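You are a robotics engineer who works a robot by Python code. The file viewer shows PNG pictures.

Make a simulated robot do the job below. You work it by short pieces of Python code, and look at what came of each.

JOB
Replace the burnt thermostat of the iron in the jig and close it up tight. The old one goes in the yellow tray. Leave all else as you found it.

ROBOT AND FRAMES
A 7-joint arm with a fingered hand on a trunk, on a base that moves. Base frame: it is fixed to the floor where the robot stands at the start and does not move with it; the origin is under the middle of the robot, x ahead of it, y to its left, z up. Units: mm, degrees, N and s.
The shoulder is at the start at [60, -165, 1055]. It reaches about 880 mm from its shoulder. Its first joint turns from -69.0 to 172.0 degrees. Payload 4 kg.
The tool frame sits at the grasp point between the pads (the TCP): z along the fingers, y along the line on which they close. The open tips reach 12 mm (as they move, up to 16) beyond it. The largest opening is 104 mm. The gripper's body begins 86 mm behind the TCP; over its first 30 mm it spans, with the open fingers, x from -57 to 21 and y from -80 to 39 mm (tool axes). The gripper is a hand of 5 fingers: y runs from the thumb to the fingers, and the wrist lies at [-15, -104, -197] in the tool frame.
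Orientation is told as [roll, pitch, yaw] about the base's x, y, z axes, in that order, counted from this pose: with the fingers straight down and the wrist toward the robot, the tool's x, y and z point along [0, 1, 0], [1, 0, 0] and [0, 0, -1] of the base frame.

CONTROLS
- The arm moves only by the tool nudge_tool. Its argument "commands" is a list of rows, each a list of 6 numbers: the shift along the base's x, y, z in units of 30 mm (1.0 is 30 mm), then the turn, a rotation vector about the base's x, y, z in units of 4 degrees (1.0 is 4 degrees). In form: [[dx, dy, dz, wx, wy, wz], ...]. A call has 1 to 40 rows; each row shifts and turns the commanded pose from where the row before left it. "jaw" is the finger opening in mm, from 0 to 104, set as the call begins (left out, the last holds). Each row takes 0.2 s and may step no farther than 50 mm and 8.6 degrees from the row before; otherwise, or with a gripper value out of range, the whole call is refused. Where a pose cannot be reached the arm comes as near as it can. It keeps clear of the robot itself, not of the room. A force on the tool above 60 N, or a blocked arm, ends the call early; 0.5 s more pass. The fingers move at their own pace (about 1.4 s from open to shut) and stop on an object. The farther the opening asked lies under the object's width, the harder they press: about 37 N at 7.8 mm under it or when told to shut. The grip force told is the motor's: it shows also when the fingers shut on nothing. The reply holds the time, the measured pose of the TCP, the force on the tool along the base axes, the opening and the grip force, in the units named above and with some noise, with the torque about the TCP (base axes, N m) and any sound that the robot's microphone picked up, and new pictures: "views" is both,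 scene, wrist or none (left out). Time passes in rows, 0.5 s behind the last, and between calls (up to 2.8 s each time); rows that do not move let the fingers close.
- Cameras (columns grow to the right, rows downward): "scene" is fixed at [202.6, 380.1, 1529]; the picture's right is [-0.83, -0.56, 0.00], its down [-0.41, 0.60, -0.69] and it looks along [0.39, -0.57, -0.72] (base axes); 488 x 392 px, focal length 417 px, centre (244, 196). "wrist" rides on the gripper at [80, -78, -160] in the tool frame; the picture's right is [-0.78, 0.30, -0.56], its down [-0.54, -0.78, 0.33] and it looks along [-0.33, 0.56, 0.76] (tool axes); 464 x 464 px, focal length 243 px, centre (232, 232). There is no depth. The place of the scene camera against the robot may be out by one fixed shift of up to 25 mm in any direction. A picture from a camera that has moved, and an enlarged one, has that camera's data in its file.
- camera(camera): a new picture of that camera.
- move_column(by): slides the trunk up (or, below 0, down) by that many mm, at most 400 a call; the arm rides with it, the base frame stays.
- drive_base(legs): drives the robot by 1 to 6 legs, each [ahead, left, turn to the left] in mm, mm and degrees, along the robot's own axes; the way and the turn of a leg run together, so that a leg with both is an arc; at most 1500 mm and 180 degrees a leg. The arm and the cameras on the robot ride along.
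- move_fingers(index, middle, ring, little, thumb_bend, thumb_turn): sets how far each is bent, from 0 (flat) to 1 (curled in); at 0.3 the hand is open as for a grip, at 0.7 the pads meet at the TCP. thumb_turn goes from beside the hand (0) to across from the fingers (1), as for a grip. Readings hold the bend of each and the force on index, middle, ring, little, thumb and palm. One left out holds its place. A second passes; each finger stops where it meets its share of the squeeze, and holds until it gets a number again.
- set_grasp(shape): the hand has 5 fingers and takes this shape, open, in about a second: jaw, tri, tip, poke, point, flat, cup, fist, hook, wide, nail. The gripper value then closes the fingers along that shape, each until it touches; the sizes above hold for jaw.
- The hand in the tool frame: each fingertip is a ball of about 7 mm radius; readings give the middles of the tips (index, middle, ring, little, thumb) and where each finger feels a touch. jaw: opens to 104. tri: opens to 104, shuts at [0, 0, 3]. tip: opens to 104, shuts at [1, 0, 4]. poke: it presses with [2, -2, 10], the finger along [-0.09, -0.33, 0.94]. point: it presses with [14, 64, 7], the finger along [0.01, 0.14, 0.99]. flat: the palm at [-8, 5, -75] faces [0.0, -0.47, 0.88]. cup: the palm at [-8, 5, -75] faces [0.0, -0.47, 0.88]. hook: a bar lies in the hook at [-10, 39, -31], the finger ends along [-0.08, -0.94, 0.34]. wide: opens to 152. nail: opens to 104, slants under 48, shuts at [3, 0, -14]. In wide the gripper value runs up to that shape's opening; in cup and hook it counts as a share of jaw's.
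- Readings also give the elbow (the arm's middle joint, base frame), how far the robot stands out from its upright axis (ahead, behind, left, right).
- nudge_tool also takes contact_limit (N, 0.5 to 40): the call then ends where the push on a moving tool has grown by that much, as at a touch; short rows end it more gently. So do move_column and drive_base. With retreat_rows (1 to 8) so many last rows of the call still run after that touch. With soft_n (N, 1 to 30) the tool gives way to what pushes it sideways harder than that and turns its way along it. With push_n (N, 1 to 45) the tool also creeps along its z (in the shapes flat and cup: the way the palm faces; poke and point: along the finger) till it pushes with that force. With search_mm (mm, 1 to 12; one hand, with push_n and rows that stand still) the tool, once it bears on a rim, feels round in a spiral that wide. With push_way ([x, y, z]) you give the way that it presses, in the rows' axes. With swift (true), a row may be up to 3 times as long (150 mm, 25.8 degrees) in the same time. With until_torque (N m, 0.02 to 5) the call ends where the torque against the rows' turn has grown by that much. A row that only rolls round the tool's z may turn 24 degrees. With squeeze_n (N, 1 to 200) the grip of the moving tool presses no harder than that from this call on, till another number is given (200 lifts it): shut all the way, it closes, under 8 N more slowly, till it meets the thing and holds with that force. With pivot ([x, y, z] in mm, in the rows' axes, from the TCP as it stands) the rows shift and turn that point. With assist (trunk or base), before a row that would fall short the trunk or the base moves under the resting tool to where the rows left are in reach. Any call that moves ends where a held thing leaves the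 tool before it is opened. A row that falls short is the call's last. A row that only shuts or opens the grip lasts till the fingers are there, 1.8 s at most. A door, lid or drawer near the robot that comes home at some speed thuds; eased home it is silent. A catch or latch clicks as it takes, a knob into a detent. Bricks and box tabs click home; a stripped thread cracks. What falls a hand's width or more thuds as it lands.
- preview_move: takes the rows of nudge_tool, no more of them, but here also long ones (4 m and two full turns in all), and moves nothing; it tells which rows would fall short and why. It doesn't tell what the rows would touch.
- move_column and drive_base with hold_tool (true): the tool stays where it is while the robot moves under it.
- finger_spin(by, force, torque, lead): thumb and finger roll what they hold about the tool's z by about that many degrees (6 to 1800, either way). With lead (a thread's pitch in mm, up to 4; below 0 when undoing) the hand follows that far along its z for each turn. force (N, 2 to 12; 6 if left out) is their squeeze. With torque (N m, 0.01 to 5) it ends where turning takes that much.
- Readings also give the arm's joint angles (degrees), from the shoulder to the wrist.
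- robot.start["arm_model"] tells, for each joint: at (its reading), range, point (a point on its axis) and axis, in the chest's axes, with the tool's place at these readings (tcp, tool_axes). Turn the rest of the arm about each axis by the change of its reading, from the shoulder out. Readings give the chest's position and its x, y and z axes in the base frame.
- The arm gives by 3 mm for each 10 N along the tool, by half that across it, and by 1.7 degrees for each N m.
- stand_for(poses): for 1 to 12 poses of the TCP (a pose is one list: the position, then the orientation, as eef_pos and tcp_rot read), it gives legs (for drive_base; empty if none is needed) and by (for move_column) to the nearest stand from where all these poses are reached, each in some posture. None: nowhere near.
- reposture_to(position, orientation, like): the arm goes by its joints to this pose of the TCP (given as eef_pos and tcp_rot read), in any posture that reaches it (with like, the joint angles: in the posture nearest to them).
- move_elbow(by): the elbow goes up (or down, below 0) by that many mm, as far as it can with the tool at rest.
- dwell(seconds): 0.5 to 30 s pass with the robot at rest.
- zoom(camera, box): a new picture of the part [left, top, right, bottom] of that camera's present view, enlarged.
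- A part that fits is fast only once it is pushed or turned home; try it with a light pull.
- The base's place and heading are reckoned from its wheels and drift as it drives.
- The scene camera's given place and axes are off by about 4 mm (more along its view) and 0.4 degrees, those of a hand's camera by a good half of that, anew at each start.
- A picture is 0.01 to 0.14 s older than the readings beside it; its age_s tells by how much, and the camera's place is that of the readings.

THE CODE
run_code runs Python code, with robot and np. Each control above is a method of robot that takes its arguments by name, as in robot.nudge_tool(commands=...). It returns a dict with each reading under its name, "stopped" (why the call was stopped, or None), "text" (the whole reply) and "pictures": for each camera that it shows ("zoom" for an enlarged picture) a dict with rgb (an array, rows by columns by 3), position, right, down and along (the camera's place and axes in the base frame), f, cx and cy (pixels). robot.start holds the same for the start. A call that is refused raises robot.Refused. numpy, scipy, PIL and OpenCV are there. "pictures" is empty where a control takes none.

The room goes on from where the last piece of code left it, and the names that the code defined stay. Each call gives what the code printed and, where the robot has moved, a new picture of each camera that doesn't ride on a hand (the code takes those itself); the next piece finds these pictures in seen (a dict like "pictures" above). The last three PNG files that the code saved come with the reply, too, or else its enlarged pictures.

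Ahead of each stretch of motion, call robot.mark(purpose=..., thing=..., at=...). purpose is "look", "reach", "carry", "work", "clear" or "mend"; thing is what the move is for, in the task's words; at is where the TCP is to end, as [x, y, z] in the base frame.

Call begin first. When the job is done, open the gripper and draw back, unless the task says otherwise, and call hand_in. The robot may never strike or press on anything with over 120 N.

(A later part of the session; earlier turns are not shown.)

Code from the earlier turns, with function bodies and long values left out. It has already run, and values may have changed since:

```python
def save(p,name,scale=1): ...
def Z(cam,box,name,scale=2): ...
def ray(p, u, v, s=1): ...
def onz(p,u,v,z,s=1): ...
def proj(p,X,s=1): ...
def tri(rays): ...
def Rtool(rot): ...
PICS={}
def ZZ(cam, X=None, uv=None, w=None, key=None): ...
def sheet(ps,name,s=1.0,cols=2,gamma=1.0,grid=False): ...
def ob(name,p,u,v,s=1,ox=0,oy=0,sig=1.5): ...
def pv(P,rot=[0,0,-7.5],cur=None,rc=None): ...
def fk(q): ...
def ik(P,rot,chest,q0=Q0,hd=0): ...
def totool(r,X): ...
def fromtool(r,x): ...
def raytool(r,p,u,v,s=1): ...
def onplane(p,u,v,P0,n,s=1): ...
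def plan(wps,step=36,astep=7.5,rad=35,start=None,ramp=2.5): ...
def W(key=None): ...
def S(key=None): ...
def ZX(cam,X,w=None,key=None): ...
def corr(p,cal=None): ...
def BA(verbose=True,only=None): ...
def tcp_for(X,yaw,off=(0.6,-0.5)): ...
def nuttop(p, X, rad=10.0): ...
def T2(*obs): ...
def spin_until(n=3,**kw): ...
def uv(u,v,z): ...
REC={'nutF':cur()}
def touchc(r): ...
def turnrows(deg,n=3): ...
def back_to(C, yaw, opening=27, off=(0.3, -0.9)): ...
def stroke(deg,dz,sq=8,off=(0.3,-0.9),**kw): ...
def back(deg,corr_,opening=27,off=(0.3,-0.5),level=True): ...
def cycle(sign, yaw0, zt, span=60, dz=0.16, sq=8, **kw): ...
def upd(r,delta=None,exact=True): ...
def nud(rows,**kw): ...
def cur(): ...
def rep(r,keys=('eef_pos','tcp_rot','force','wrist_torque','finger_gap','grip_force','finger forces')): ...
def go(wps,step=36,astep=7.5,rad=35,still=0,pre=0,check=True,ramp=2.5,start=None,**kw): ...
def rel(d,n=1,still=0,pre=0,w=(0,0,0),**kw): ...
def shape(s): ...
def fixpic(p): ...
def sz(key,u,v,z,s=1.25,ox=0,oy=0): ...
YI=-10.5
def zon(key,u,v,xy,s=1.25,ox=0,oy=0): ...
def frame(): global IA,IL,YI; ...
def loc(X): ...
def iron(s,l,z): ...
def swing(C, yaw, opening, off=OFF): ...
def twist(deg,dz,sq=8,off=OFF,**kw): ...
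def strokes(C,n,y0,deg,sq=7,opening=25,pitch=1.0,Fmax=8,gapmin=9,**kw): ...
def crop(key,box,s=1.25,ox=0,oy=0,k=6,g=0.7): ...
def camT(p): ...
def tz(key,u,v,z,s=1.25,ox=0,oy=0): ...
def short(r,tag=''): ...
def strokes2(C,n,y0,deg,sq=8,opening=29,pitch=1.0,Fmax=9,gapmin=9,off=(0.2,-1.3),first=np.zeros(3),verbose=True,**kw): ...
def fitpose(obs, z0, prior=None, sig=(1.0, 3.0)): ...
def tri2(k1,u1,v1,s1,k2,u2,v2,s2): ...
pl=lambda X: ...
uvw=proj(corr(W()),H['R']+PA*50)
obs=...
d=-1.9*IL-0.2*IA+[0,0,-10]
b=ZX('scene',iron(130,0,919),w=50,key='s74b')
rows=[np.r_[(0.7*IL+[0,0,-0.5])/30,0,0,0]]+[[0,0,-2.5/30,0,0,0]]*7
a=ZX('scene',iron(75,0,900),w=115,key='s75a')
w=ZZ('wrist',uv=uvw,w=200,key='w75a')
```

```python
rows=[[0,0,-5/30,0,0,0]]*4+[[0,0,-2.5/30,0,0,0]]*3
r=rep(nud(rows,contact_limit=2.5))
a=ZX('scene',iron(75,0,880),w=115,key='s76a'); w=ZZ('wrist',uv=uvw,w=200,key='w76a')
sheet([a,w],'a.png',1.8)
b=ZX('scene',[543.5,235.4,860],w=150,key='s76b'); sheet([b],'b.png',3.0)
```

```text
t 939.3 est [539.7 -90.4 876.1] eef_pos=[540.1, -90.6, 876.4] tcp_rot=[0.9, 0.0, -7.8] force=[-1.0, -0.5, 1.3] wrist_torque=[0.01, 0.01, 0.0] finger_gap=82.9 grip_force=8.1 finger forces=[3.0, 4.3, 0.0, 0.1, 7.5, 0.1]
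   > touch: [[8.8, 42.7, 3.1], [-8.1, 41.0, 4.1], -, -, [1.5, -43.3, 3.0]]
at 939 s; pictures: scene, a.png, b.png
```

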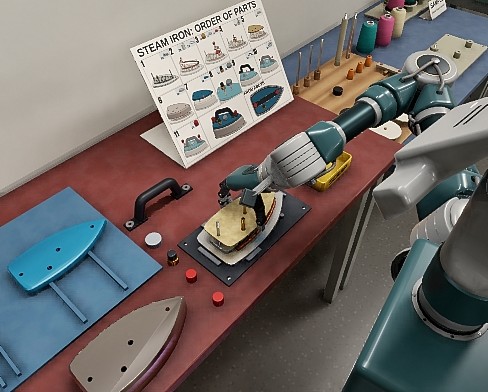

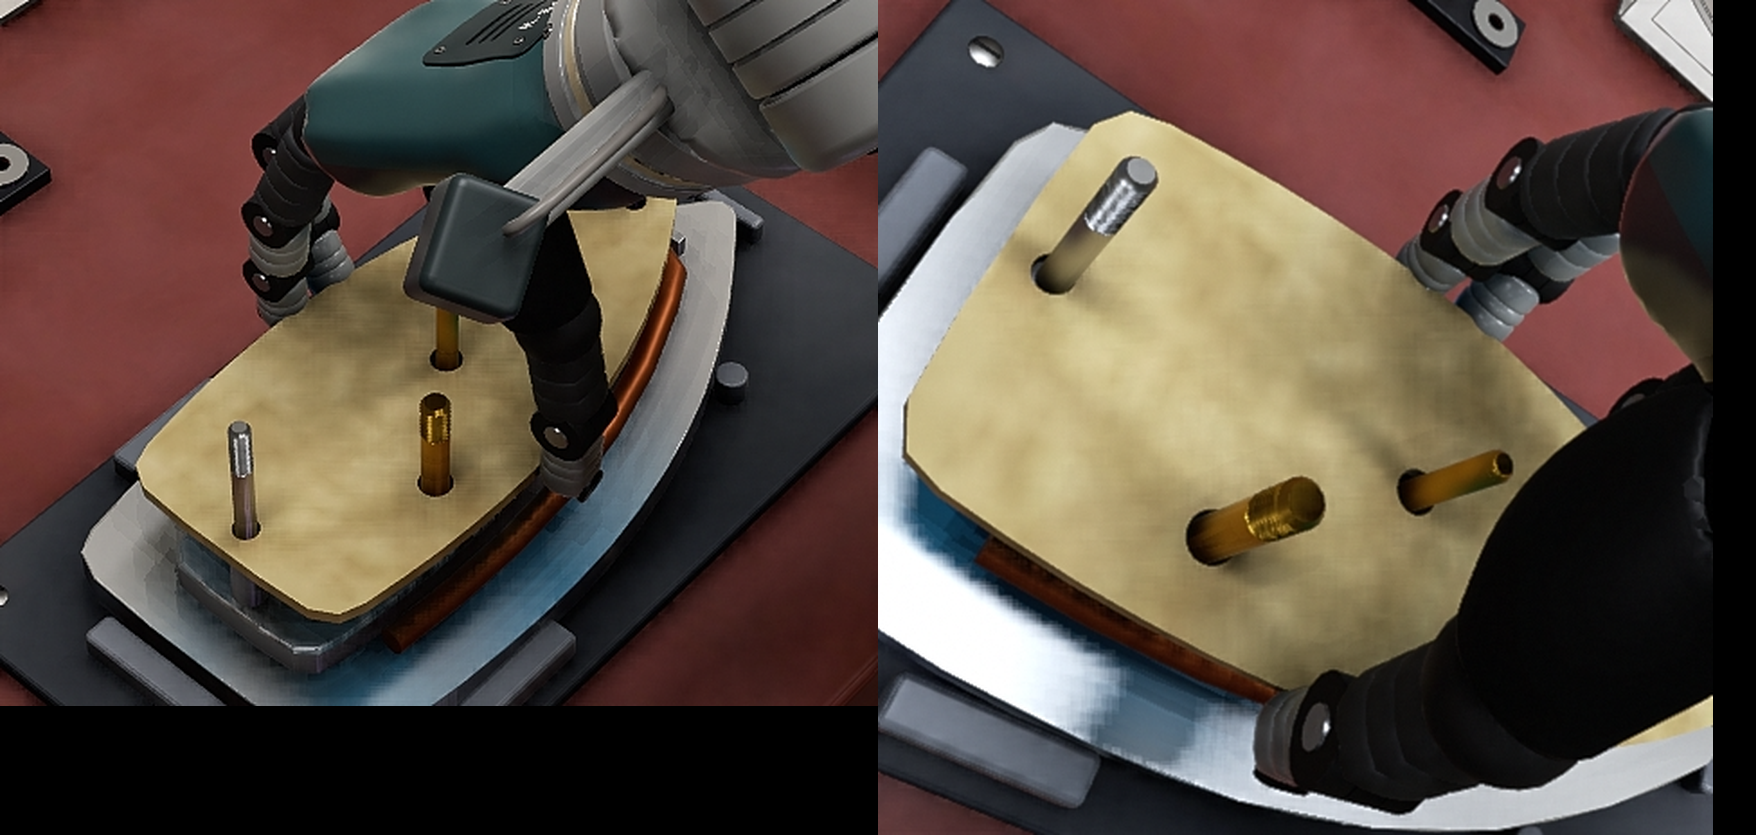

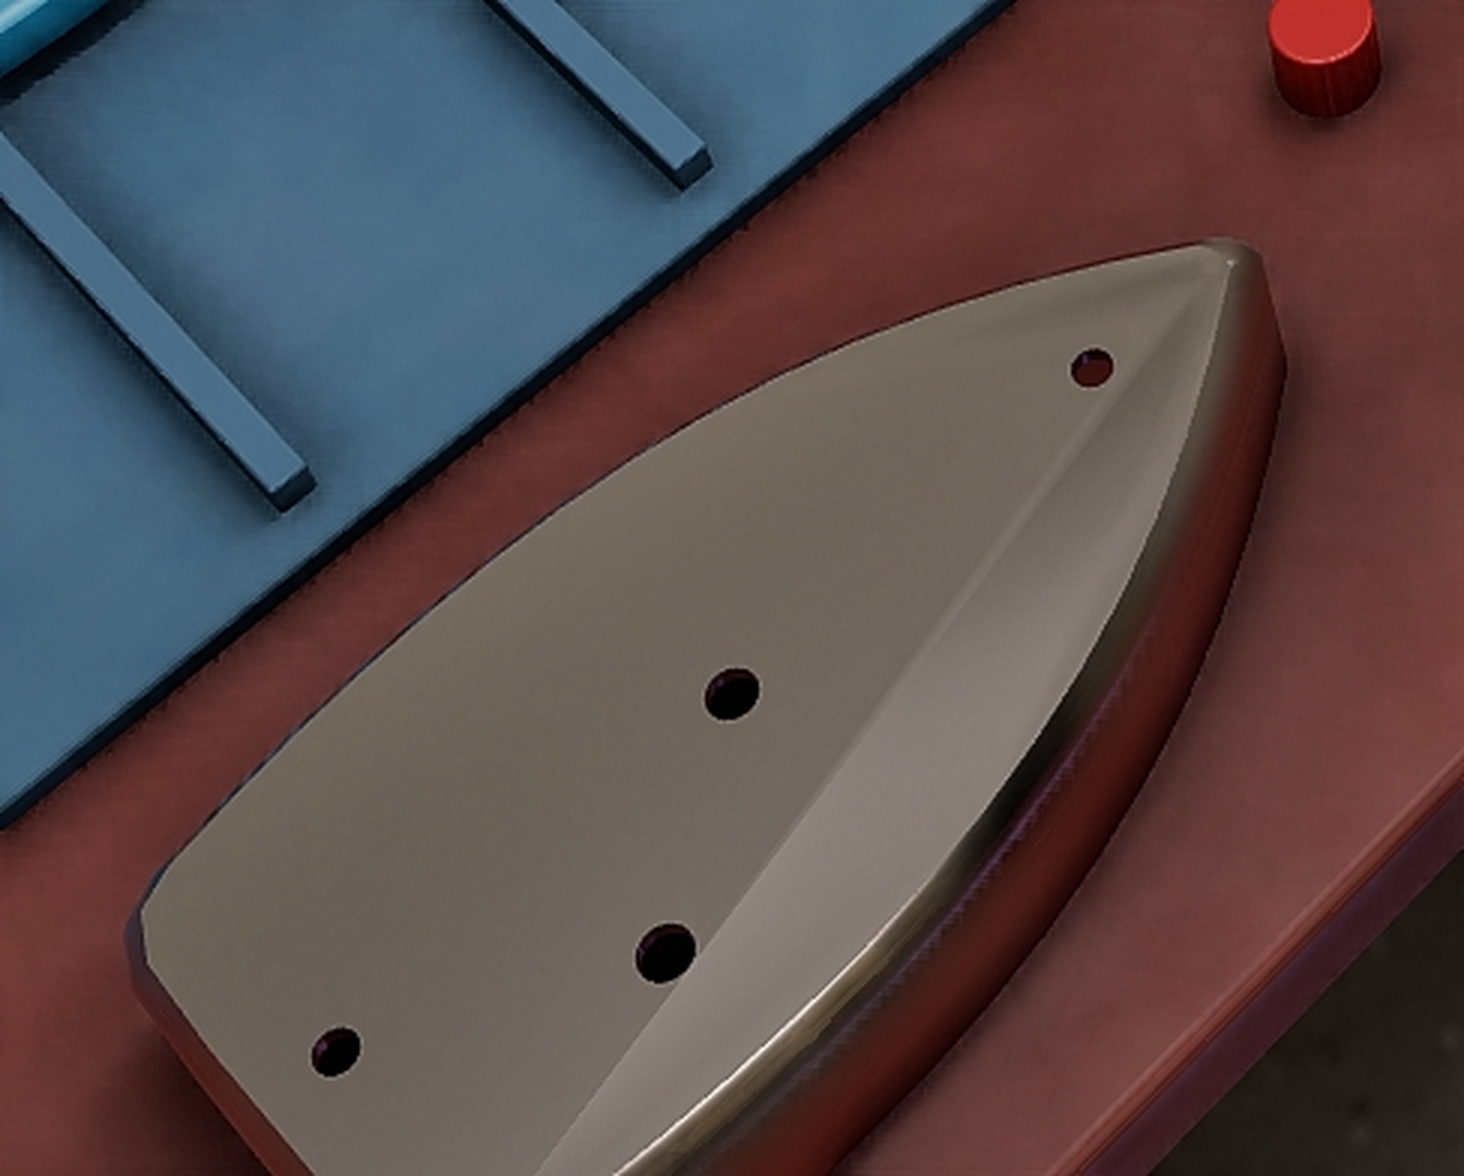

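```python
obs=[('R','s76a',245.5,528,1.8,0,0),('T','s76a',436,483,1.8,0,0),('S','s76a',446,359,1.8,0,0),
('R','w76a',1054,273,1.8,878,0),('T','w76a',1212,537,1.8,878,0),('S','w76a',1416,492,1.8,878,0)]
_=fitpose(obs,876)
for z in (862,864,866,868):
    Hh={k:sz('s76b',u,v,z,3.0) for k,(u,v) in dict(R=(336,1051),T=(666,953),S=(732,693),F=(1092,368)).items()}
    A_=(Hh['F']-Hh['R']); L_=np.linalg.norm(A_); A_/=L_
    print(z,Hh,round(L_,1),'yaw',np.degrees(np.arctan2(A_[0],-A_[1])),'s76',Hh['R']+A_*76)
print(REC['shell'],REC['shell_iron'])
```

```text
yaw-iron -0.08 pitch(nose down +) -0.37 roll(far up +) -0.45 rms 0.58
   R [551.3 -20.  872.9] rel [  1.    1.2 872.9]
   T [518.8 -59.6 873.4] rel [  0.9   1.1 873.4]
   S [540.6 -97.3 873.4] rel [  1.    1.1 873.4]
   F [ 529.6 -176.3  873.9] rel [  1.    1.  873.9]
862 {'R': array([553.2, 312.9, 862. ]), 'T': array([520.9, 272.6, 862. ]), 'S': array([543.1, 235.2, 862. ]), 'F': array([532.7, 155.6, 862. ])} 158.6 yaw -7.407968699745509 s76 [543.4 237.6 862. ]
864 {'R': array([552.2, 313.1, 864. ]), 'T': array([520. , 272.9, 864. ]), 'S': array([542.2, 235.6, 864. ]), 'F': array([531.8, 156.3, 864. ])} 158.1 yaw -7.407968699745526 s76 [542.4 237.8 864. ]
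866 {'R': array([551.2, 313.3, 866. ]), 'T': array([519.1, 273.2, 866. ]), 'S': array([541.2, 236.1, 866. ]), 'F': array([530.9, 157. , 866. ])} 157.7 yaw -7.407968699745552 s76 [541.4 238.  866. ]
868 {'R': array([550.2, 313.5, 868. ]), 'T': array([518.2, 273.5, 868. ]), 'S': array([540.2, 236.5, 868. ]), 'F': array([529.9, 157.6, 868. ])} 157.2 yaw -7.407968699745531 s76 [540.4 238.1 868. ]
[543.2 235.3 859.6   0.1   0.   -7.1] [540.5 -95.  876.1  -0.1   0.2  -7.5]
at 939 s; pictures: none, as the robot has not moved
```

```python
REC['plate_iron']=cur()
c=cur()
robot.mark(purpose='reach',thing='steel shell',at=[542.5,237.7,856])
r=go([[c[0],c[1],955,c[5]],[542.5,190,935,-7.4],[542.5,237.7,892,-7.4]],pre=2,jaw=102)
r=shape('wide')
print(r['fingertips'])
a=ZX('scene',iron(75,0,880),w=115,key='s77a'); w=W('w77')
sheet([a,w],'a.png',1.8)
print([k for k in PICS if k[0]=='s' and k[1:3] in('52','53','54','55','56','57','58','59')])
```

```text
t 944.1 est [542.1 238.  892.4] eef_pos=[541.5, 238.4, 893.0] tcp_rot=[-0.1, 0.2, -7.5] force=[-0.4, -0.9, 0.3] wrist_torque=[0.03, 0.0, 0.01] finger_gap=101.5 grip_force=0.0 finger forces=[0.0, 0.0, 0.1, 0.1, 0.1, 0.0]
t 945.0 est [541.9 238.  892.7] eef_pos=[541.5, 237.9, 893.3] tcp_rot=[0.0, 0.2, -7.4] force=[0.0, -0.1, 0.0] wrist_torque=[0.02, 0.03, 0.01] finger_gap=150.1 grip_force=0.1 finger forces=[0.1, 0.0, 0.0, 0.0, 0.0, 0.0]
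[[5.3, 82.7, -13.8], [-11.5, 82.9, -11.7], [-27.5, 79.3, -12.9], [-45.3, 70.0, -29.8], [0.4, -83.1, -13.4]]
['s52a', 's53a', 's54a', 's55a', 's56a', 's57a', 's58a', 's58b', 's59a', 's59b']
at 945 s; pictures: scene, a.png
```

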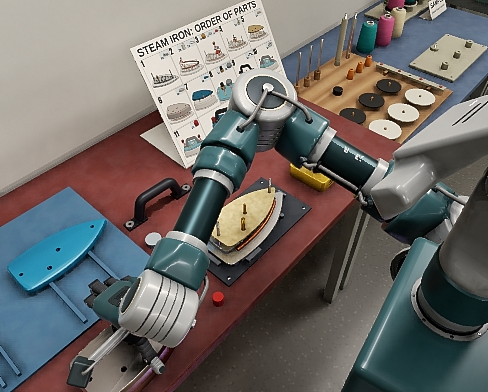

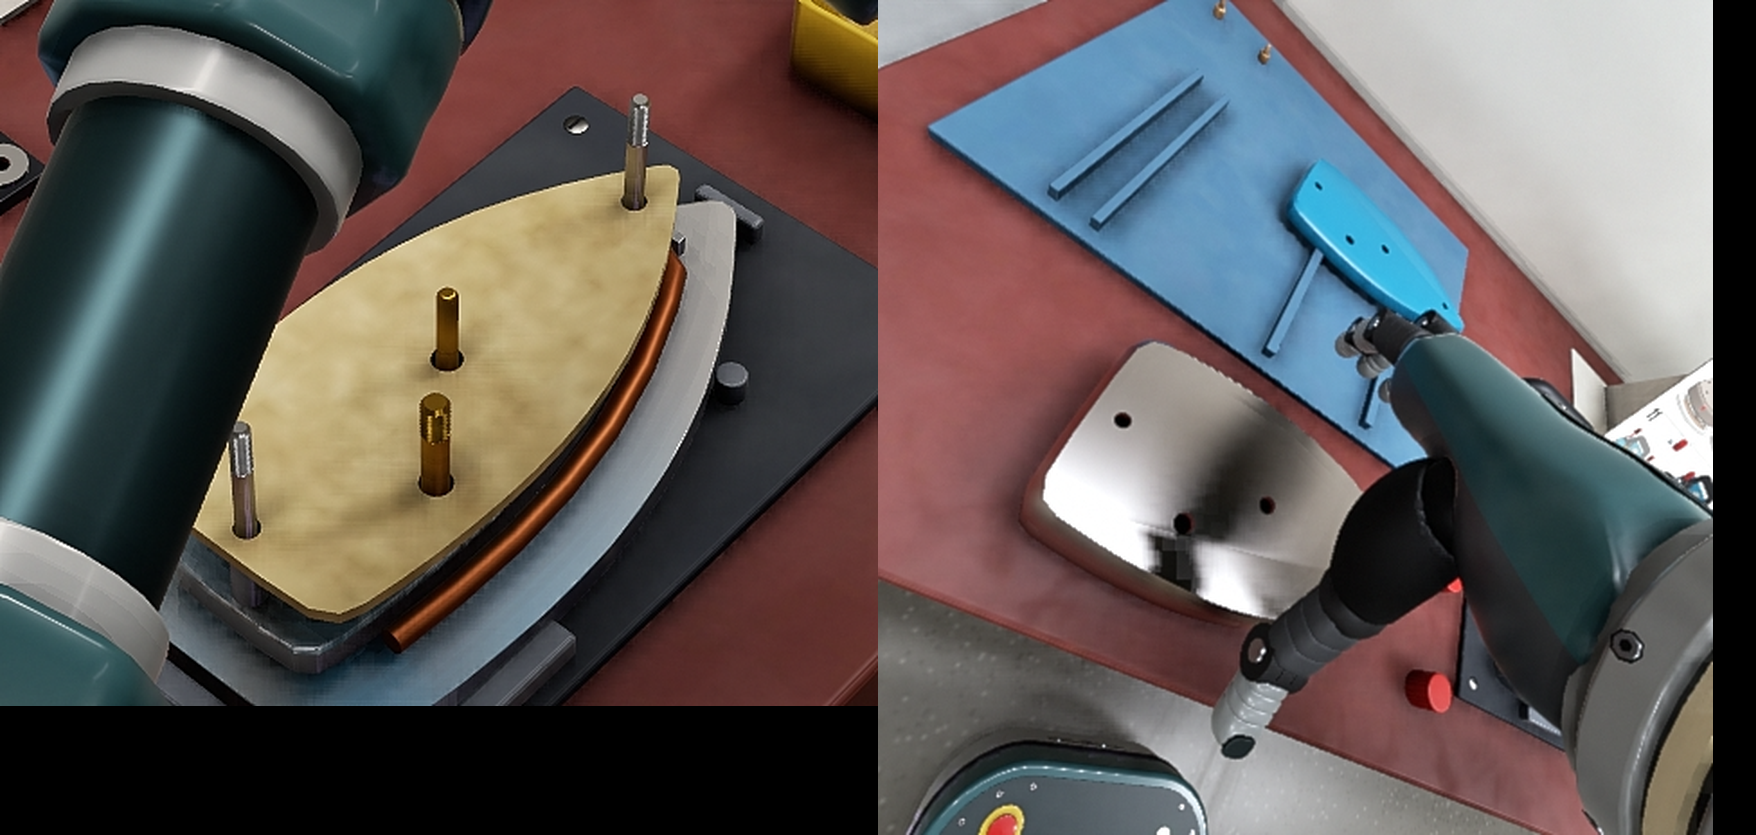

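```python
a=ZX('scene',iron(0,0,895),w=30,key='s77b'); b=ZX('scene',iron(157.8,0,895),w=30,key='s77c')
print(proj(corr(a),iron(0,0,915.5),1.25),proj(corr(b),iron(157.8,0,915.5),1.25)+[610,0])
print(proj(corr(a),iron(0,0,875.6),1.25),proj(corr(b),iron(157.8,0,875.6),1.25)+[610,0])
sheet([a,b,PICS['s55a'],PICS['s56a']],'a.png',1.25)
for k,(u,v),(u2,v2) in [('R',(1123,420),(336,1051)),('T',(1183,522),(666,953)),('S',(1267,505),(732,693))]:
    print(k,tri2('w77',u-878,v,1.8,'s76b',u2,v2,3.0))
```

```text
[295.1 109.2] [924.6 107. ]
[313.6 369.6] [907.9 371.4]
R (array([555.7, 312.3, 856.9]), np.float64(0.15821387251006555))
T (array([520.6, 272.6, 863.1]), np.float64(0.4885444820935963))
S (array([541.5, 235.9, 865.8]), np.float64(0.517528678884375))
at 945 s; pictures: a.png
```

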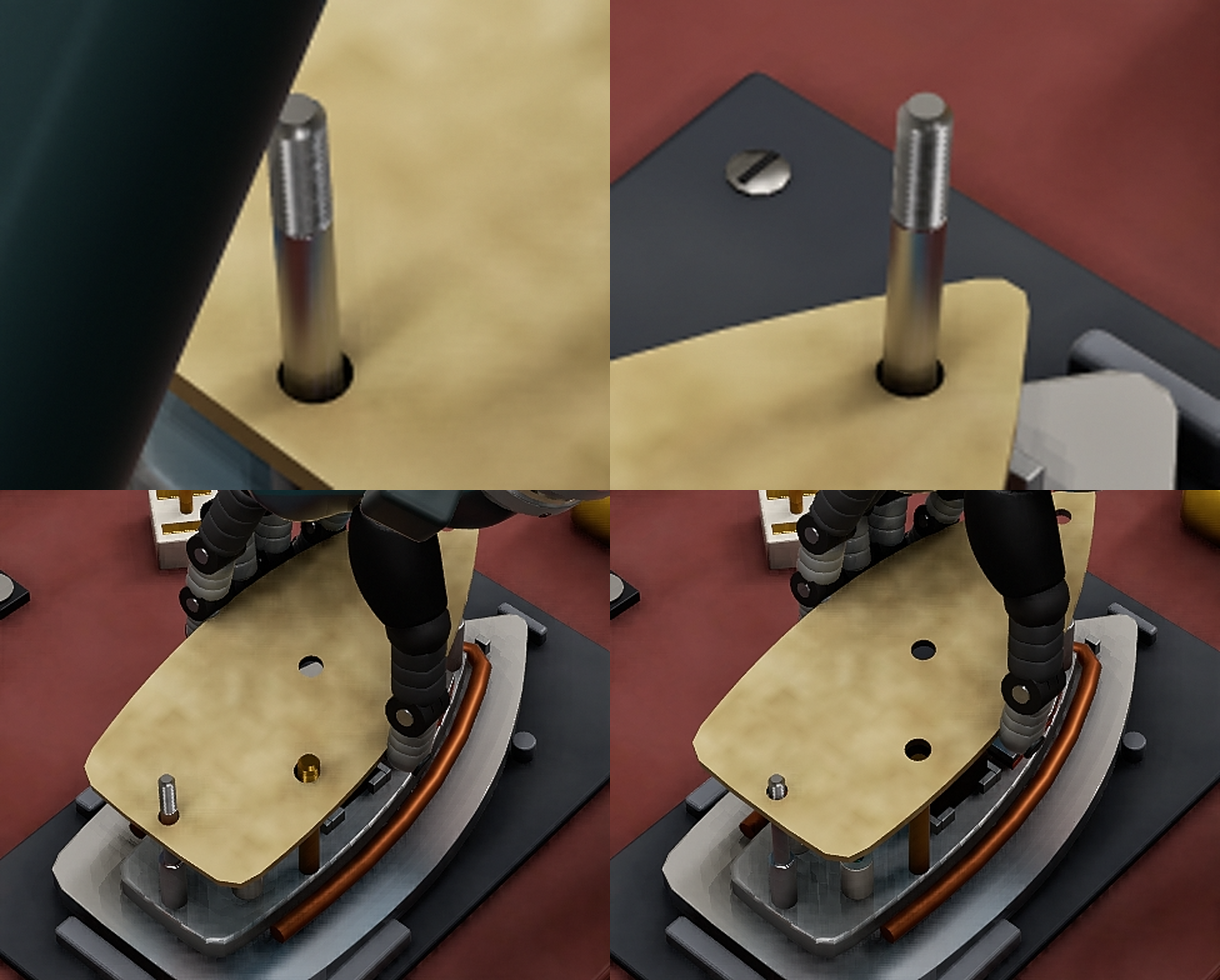

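```python
studR=sz('s77b',297,109,915.5); studF=sz('s77c',926,106,915.5,ox=610); frame(); print(studR,studF,YI)
r=go([[542.4,237.8,855.5,-7.4]],jaw=126,still=0)
r=rel([0,0,0],n=5,jaw=0,squeeze_n=16)
print(r['fingertips'])
uvs=proj(corr(W()),[545,262,864])
w=ZZ('wrist',uv=uvs,w=220,key='w78a'); a=ZX('scene',[543.5,250,860],w=130,key='s78a')
sheet([a,w],'a.png',1.8)
```

```text
[550.2 -19.  915.5] [ 528.7 -175.4  915.5] -7.798431267680615
t 946.1 est [542.5 237.8 855.7] eef_pos=[542.9, 237.7, 856.2] tcp_rot=[-0.1, 0.2, -7.5] force=[-0.4, -0.1, -1.0] wrist_torque=[0.01, -0.02, -0.03] finger_gap=127.8 grip_force=1.7 finger forces=[0.0, 0.1, 0.1, 0.1, 0.1, 0.0]
t 948.2 est [542.5 237.8 856.2] eef_pos=[542.3, 237.7, 857.5] tcp_rot=[0.0, 0.2, -7.5] force=[-1.5, -0.5, 3.5] wrist_torque=[0.07, -0.08, 0.05] finger_gap=97.2 grip_force=16.1 finger forces=[11.1, 3.7, 2.1, 0.1, 17.2, 0.0]
   > mean force: [-0.47, -0.36, 1.55]
   > touch: [[7.3, 53.2, -4.9], [-10.5, 51.5, 3.7], [-27.7, 47.5, -0.1], -, [1.1, -54.3, -3.4]]
[[5.1, 60.2, 2.4], [-11.9, 56.4, 3.1], [-27.1, 52.7, -0.3], [-43.4, 50.3, -16.3], [-0.5, -61.0, 1.4]]
at 948 s; pictures: scene, a.png
```

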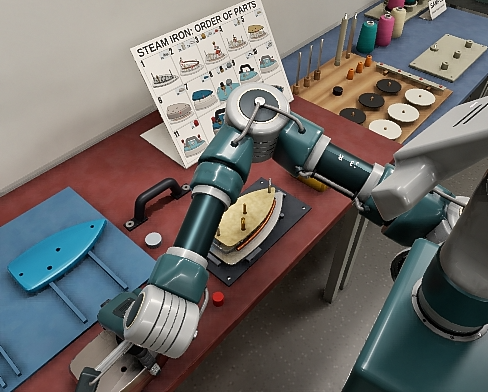

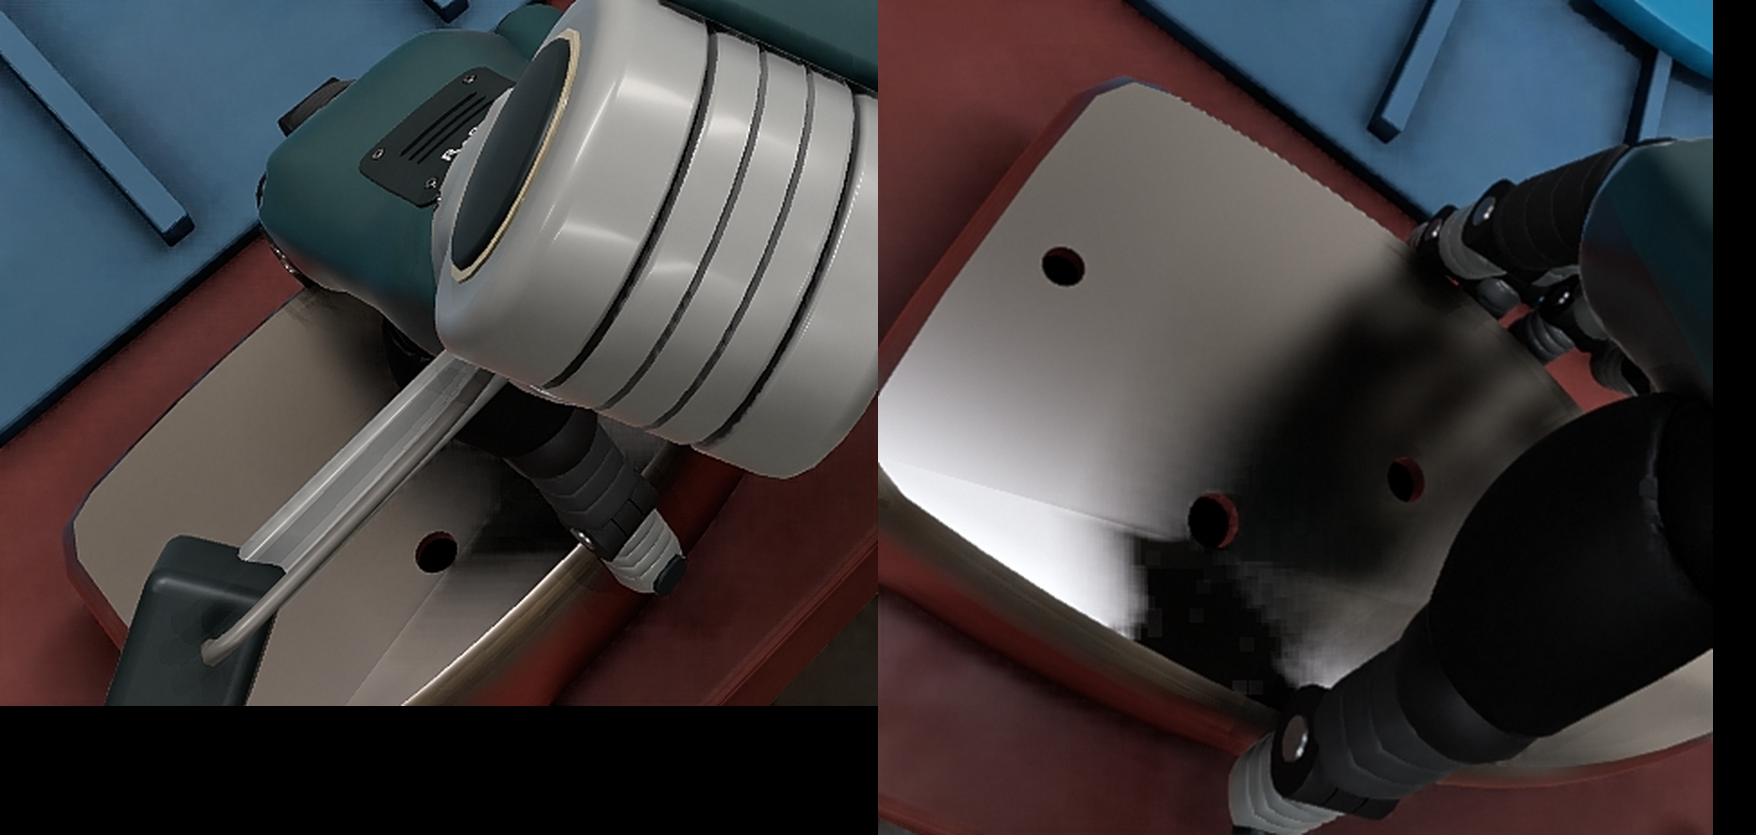

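```python
c=cur(); T=iron(76,0,960)
robot.mark(purpose='carry',thing='steel shell',at=[T[0],T[1],875.5])
r=go([[c[0],c[1],905,c[5]],[c[0],170,972,c[5]],[T[0],T[1]+15,972,YI],[T[0],T[1],960,YI]],step=28,still=1)
w=ZZ('wrist',uv=uvs,w=220,key='w79a'); a=ZX('scene',iron(78,0,965),w=125,key='s79a')
sheet([a,w],'a.png',1.8,gamma=0.7)
```

```text
t 952.6 est [539.2 -94.5 959.9] eef_pos=[538.2, -94.9, 959.7] tcp_rot=[-0.3, -0.4, -7.9] force=[-0.9, 0.6, -2.4] wrist_torque=[0.0, 0.01, 0.0] finger_gap=102.7 grip_force=15.7 finger forces=[9.8, 3.5, 1.9, 0.0, 14.6, 0.0]
   > touch: [[6.8, 53.5, -3.2], [-10.8, 51.6, 5.5], [-27.3, 48.0, 0.9], -, [0.9, -54.1, -2.8]]
at 953 s; pictures: scene, a.png
```

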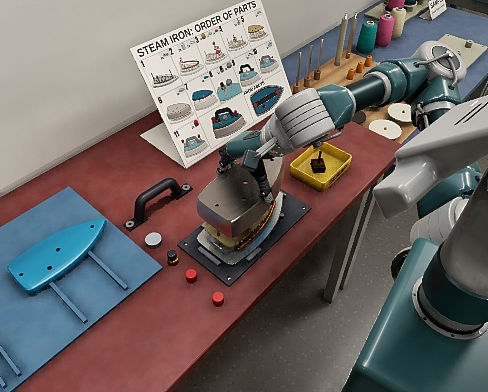

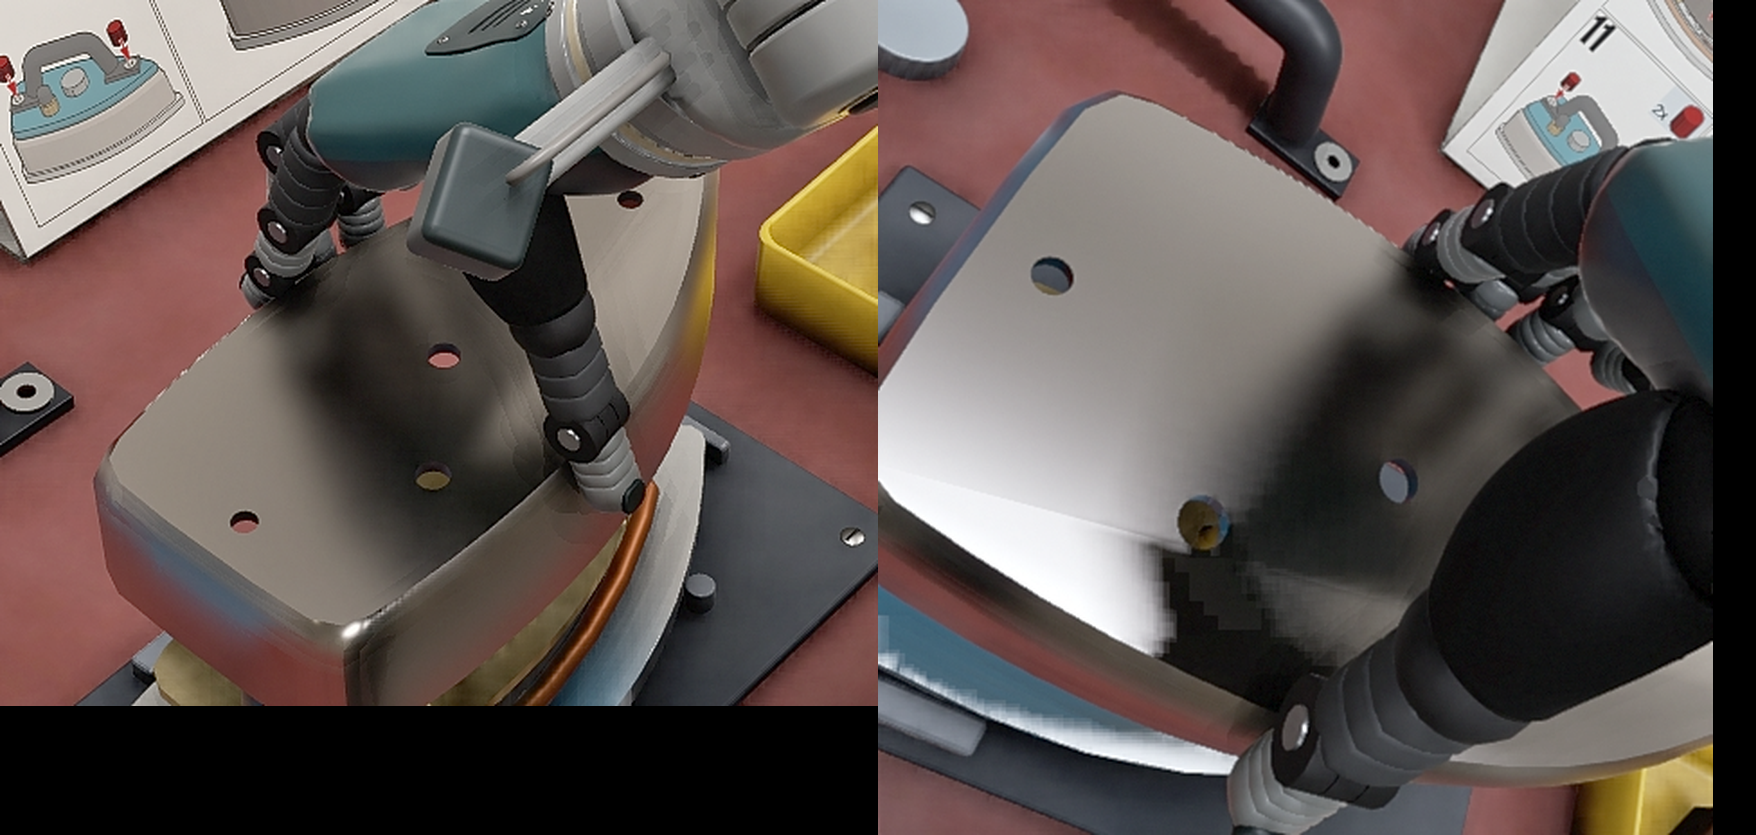

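```python
obs=[('R','s79a',244,521.5,1.8,0,0),('T','s79a',433,476,1.8,0,0),('S','s79a',444,355,1.8,0,0),('F','s79a',630,199.5,1.8,0,0),
('R','w79a',1052,275.5,1.8,878,0),('T','w79a',1203,522,1.8,878,0),('S','w79a',1398.5,481,1.8,878,0)]
R_,t_,out=fitpose(obs,965)
R2,t2,out2=fitpose(obs[:4],965)
print(cur())
```

```text
yaw-iron -0.23 pitch(nose down +) -2.98 roll(far up +) 0.56 rms 0.28
   R [549.1 -19.4 960.6] rel [  0.5  -1.  960.6]
   T [516.5 -58.9 962.6] rel [  0.4  -1.1 962.6]
   S [538.2 -96.5 964.7] rel [  0.4  -1.3 964.7]
   F [ 527.1 -175.4  968.8] rel [  0.3  -1.6 968.8]
yaw-iron -0.18 pitch(nose down +) -2.86 roll(far up +) 0.74 rms 0.12
   R [548.6 -18.6 961.7] rel [ -0.2  -1.6 961.7]
   T [516.  -58.1 963.5] rel [ -0.3  -1.8 963.5]
   S [537.8 -95.7 965.6] rel [ -0.3  -1.9 965.6]
   F [ 526.7 -174.7  969.6] rel [ -0.4  -2.1 969.6]
[539.2 -94.5 959.9  -0.3  -0.4  -7.9]
at 953 s; pictures: none, as the robot has not moved
```

```python
d=1.3*IL-0.5*IA+[0,0,-40]
w=2.95*IL-0.6*IA+[0,0,0.2]
rows=[np.r_[(d*[1,1,0]/2+[0,0,-7])/30,w/4/2]]*2+[[0,0,-10/30,0,0,0]]*2+[[0,0,-6/30,0,0,0]]+[[0]*6]
r=rep(nud(rows))
a=ZX('scene',iron(20,-10,924),w=40,key='s80a'); b=ZX('scene',iron(120,0,924),w=56,key='s80b'); w=ZZ('wrist',uv=uvs+[-10,-10],w=150,key='w80a')
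sheet([a,b,w],'a.png',1.8,gamma=0.7)
for n,k,X in [('R','s80a',iron(0,0,924.7)),('T','s80a',iron(43.7,-26.8,924.7)),('S','s80b',iron(78,0,924.7)),('F','s80b',iron(157.8,0,924.7))]: print(n,proj(corr(PICS[k]),X,1.8)+[878*(k=='s80b'),0])
```

```text
t 954.2 est [540.8 -93.8 919.1] eef_pos=[541.3, -93.0, 917.6] tcp_rot=[3.0, 0.3, -7.9] force=[0.1, -0.1, -2.3] wrist_torque=[-0.01, 0.01, 0.04] finger_gap=102.0 grip_force=16.3 finger forces=[11.2, 3.3, 1.5, 0.1, 15.4, 0.0]
   > touch: [[6.3, 51.3, -2.3], [-10.1, 49.9, 3.5], [-27.0, 46.7, 1.0], -, [-0.4, -55.1, -3.1]]
R [195. 420.]
T [764.7 291.8]
S [1102.3  523.3]
F [1501.1  199.8]
at 954 s; pictures: scene, a.png
```

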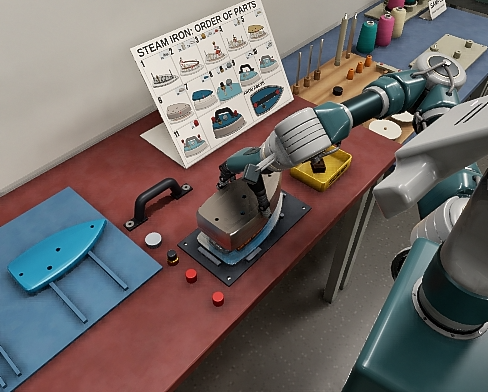

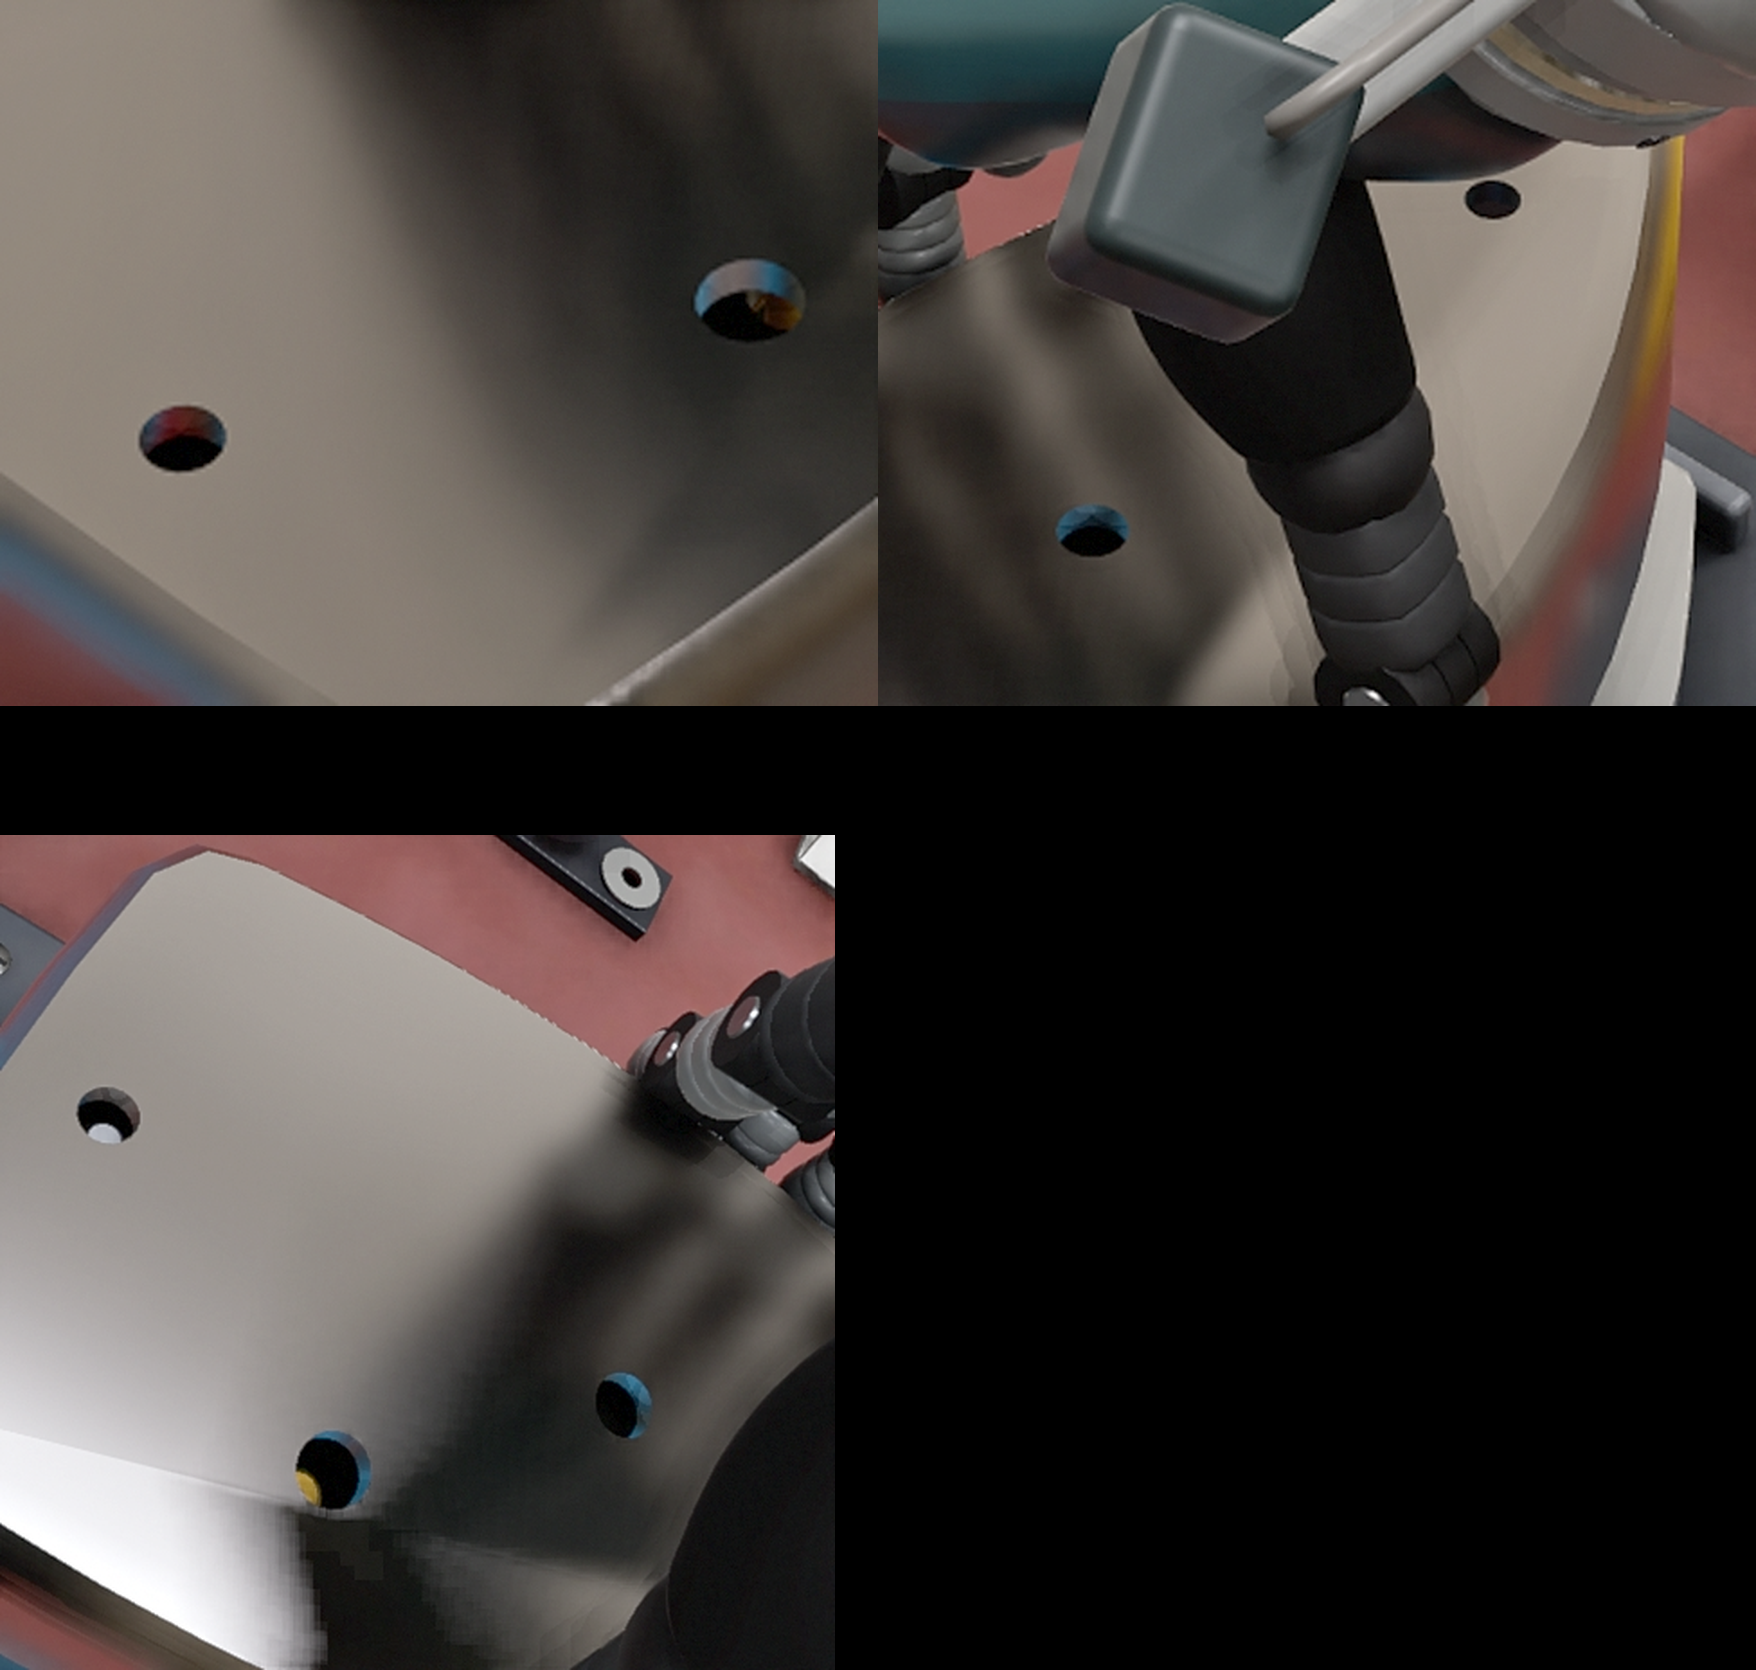

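```python
obs=[('R','s80a',182.5,438,1.8,0,0),('T','s80a',749.5,300,1.8,0,0),('S','s80b',1092,530,1.8,878,0),('F','s80b',1493,199.5,1.8,878,0),
('R','w80a',108.5,1115,1.8,0,835),('T','w80a',333,1470,1.8,0,835),('S','w80a',624,1405.5,1.8,0,835)]
R_,t_,out=fitpose(obs,924)
R2,t2,out2=fitpose(obs[:4],924)
print(loc(sz('w80a',104,1137,915.5,1.8,0,835)))
```

```text
yaw-iron 0.14 pitch(nose down +) -0.72 roll(far up +) -1.64 rms 0.82
   R [549.7 -16.6 924.6] rel [ -2.3  -0.7 924.6]
   T [517.4 -56.3 925.9] rel [ -2.2  -0.6 925.9]
   S [539.3 -93.9 925.6] rel [ -2.3  -0.5 925.6]
   F [ 528.7 -173.   926.6] rel [ -2.3  -0.3 926.6]
yaw-iron -0.19 pitch(nose down +) -1.16 roll(far up +) -1.47 rms 0.17
   R [552.2 -19.6 920.4] rel [  0.3   2.1 920.4]
   T [519.6 -59.1 921.9] rel [  0.2   2.  921.9]
   S [541.4 -96.8 921.9] rel [  0.3   1.9 921.9]
   F [ 530.3 -175.8  923.5] rel [  0.3   1.6 923.5]
[ -0.9  -0.7 915.5]
at 954 s; pictures: none, as the robot has not moved
```

```python
w=ZX('wrist',iron(0,0,920),w=40,key='w80b'); sheet([w],'a.png',2.0,gamma=0.6)
w2=ZX('wrist',iron(43.7,-26.8,918),w=40,key='w80c'); sheet([w,w2],'a.png',1.8,gamma=0.5)
```

```text
at 954 s; pictures: a.png
```

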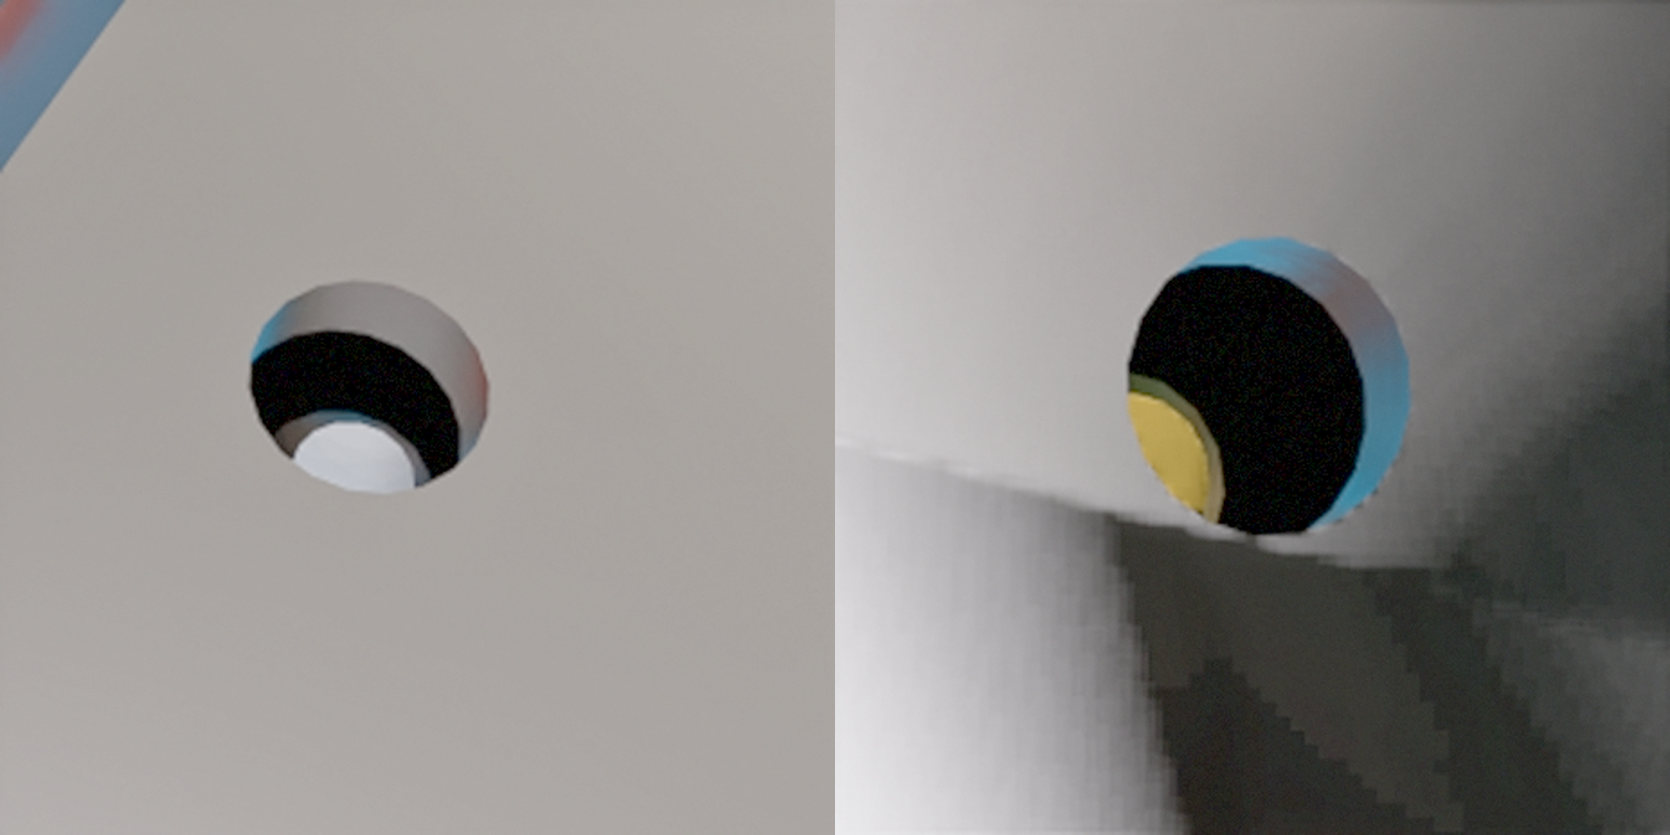

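```python
for n,k,hw,tw,zt_,ox,ks,hs,Xt in [('R','w80b',(369,387),(354,474),915.5,0,'s80a',(182.5,438),(0,0)),('T','w80c',(1269,386),(1128,478),907,835,'s80a',(749.5,300),(43.7,-26.8))]:
    e=loc(sz(k,*tw,zt_,1.8,ox))[:2]-Xt; print(n,'wrist err',e)
    for z in (921,922,923,924,925):
        print('  ',z,loc(sz(k,*hw,z,1.8,ox))[:2]-e-Xt, loc(sz(ks,*hs,z,1.8))[:2]-Xt, 'F',loc(sz('s80b',1493,199.5,z,1.8,878))[:2]-[157.8,0])
```

```text
R wrist err [-0.7 -0.8]
   921 [-1.1  0.4] [-0.   1.7] F [2.5 3.2]
   922 [-1.1 -0.1] [-0.6  1.1] F [1.6 2.6]
   923 [-1.  -0.5] [-1.2  0.5] F [0.8 1.9]
   924 [-1. -1.] [-1.8 -0.2] F [-0.1  1.3]
   925 [-1.  -1.5] [-2.3 -0.8] F [-0.9  0.7]
T wrist err [-0.2 -0.4]
   921 [-0.5  0.7] [0.8 2.5] F [2.5 3.2]
   922 [-0.7  0.4] [0.2 1.9] F [1.6 2.6]
   923 [-1.  0.] [-0.5  1.4] F [0.8 1.9]
   924 [-1.3 -0.3] [-1.1  0.8] F [-0.1  1.3]
   925 [-1.5 -0.6] [-1.8  0.2] F [-0.9  0.7]
at 954 s; pictures: none, as the robot has not moved
```

```python
rows=[np.r_[(1.05*IA-0.2*IL+[0,0,-1.5])/30,0.9*IL/4]]+[[0,0,-3/30,0,0,0]]*7
r=rep(nud(rows,contact_limit=3))
w=ZZ('wrist',uv=uvs,w=220,key='w81a'); a=ZX('scene',iron(78,0,900),w=125,key='s81a')
sheet([a,w],'a.png',1.8,gamma=0.7)
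```

```text
t 956.3 est [540.6 -95.2 896.1] eef_pos=[541.1, -96.1, 894.8] tcp_rot=[3.7, 0.3, -7.8] force=[-1.3, -0.5, -1.7] wrist_torque=[0.01, 0.03, 0.02] finger_gap=103.9 grip_force=16.1 finger forces=[7.6, 3.8, 2.4, 0.1, 14.3, 0.1]
   > touch: [[6.0, 53.1, -0.4], [-10.1, 50.3, 5.3], [-27.1, 48.3, 1.8], -, [1.3, -54.2, -2.5]]
at 956 s; pictures: scene, a.png
```

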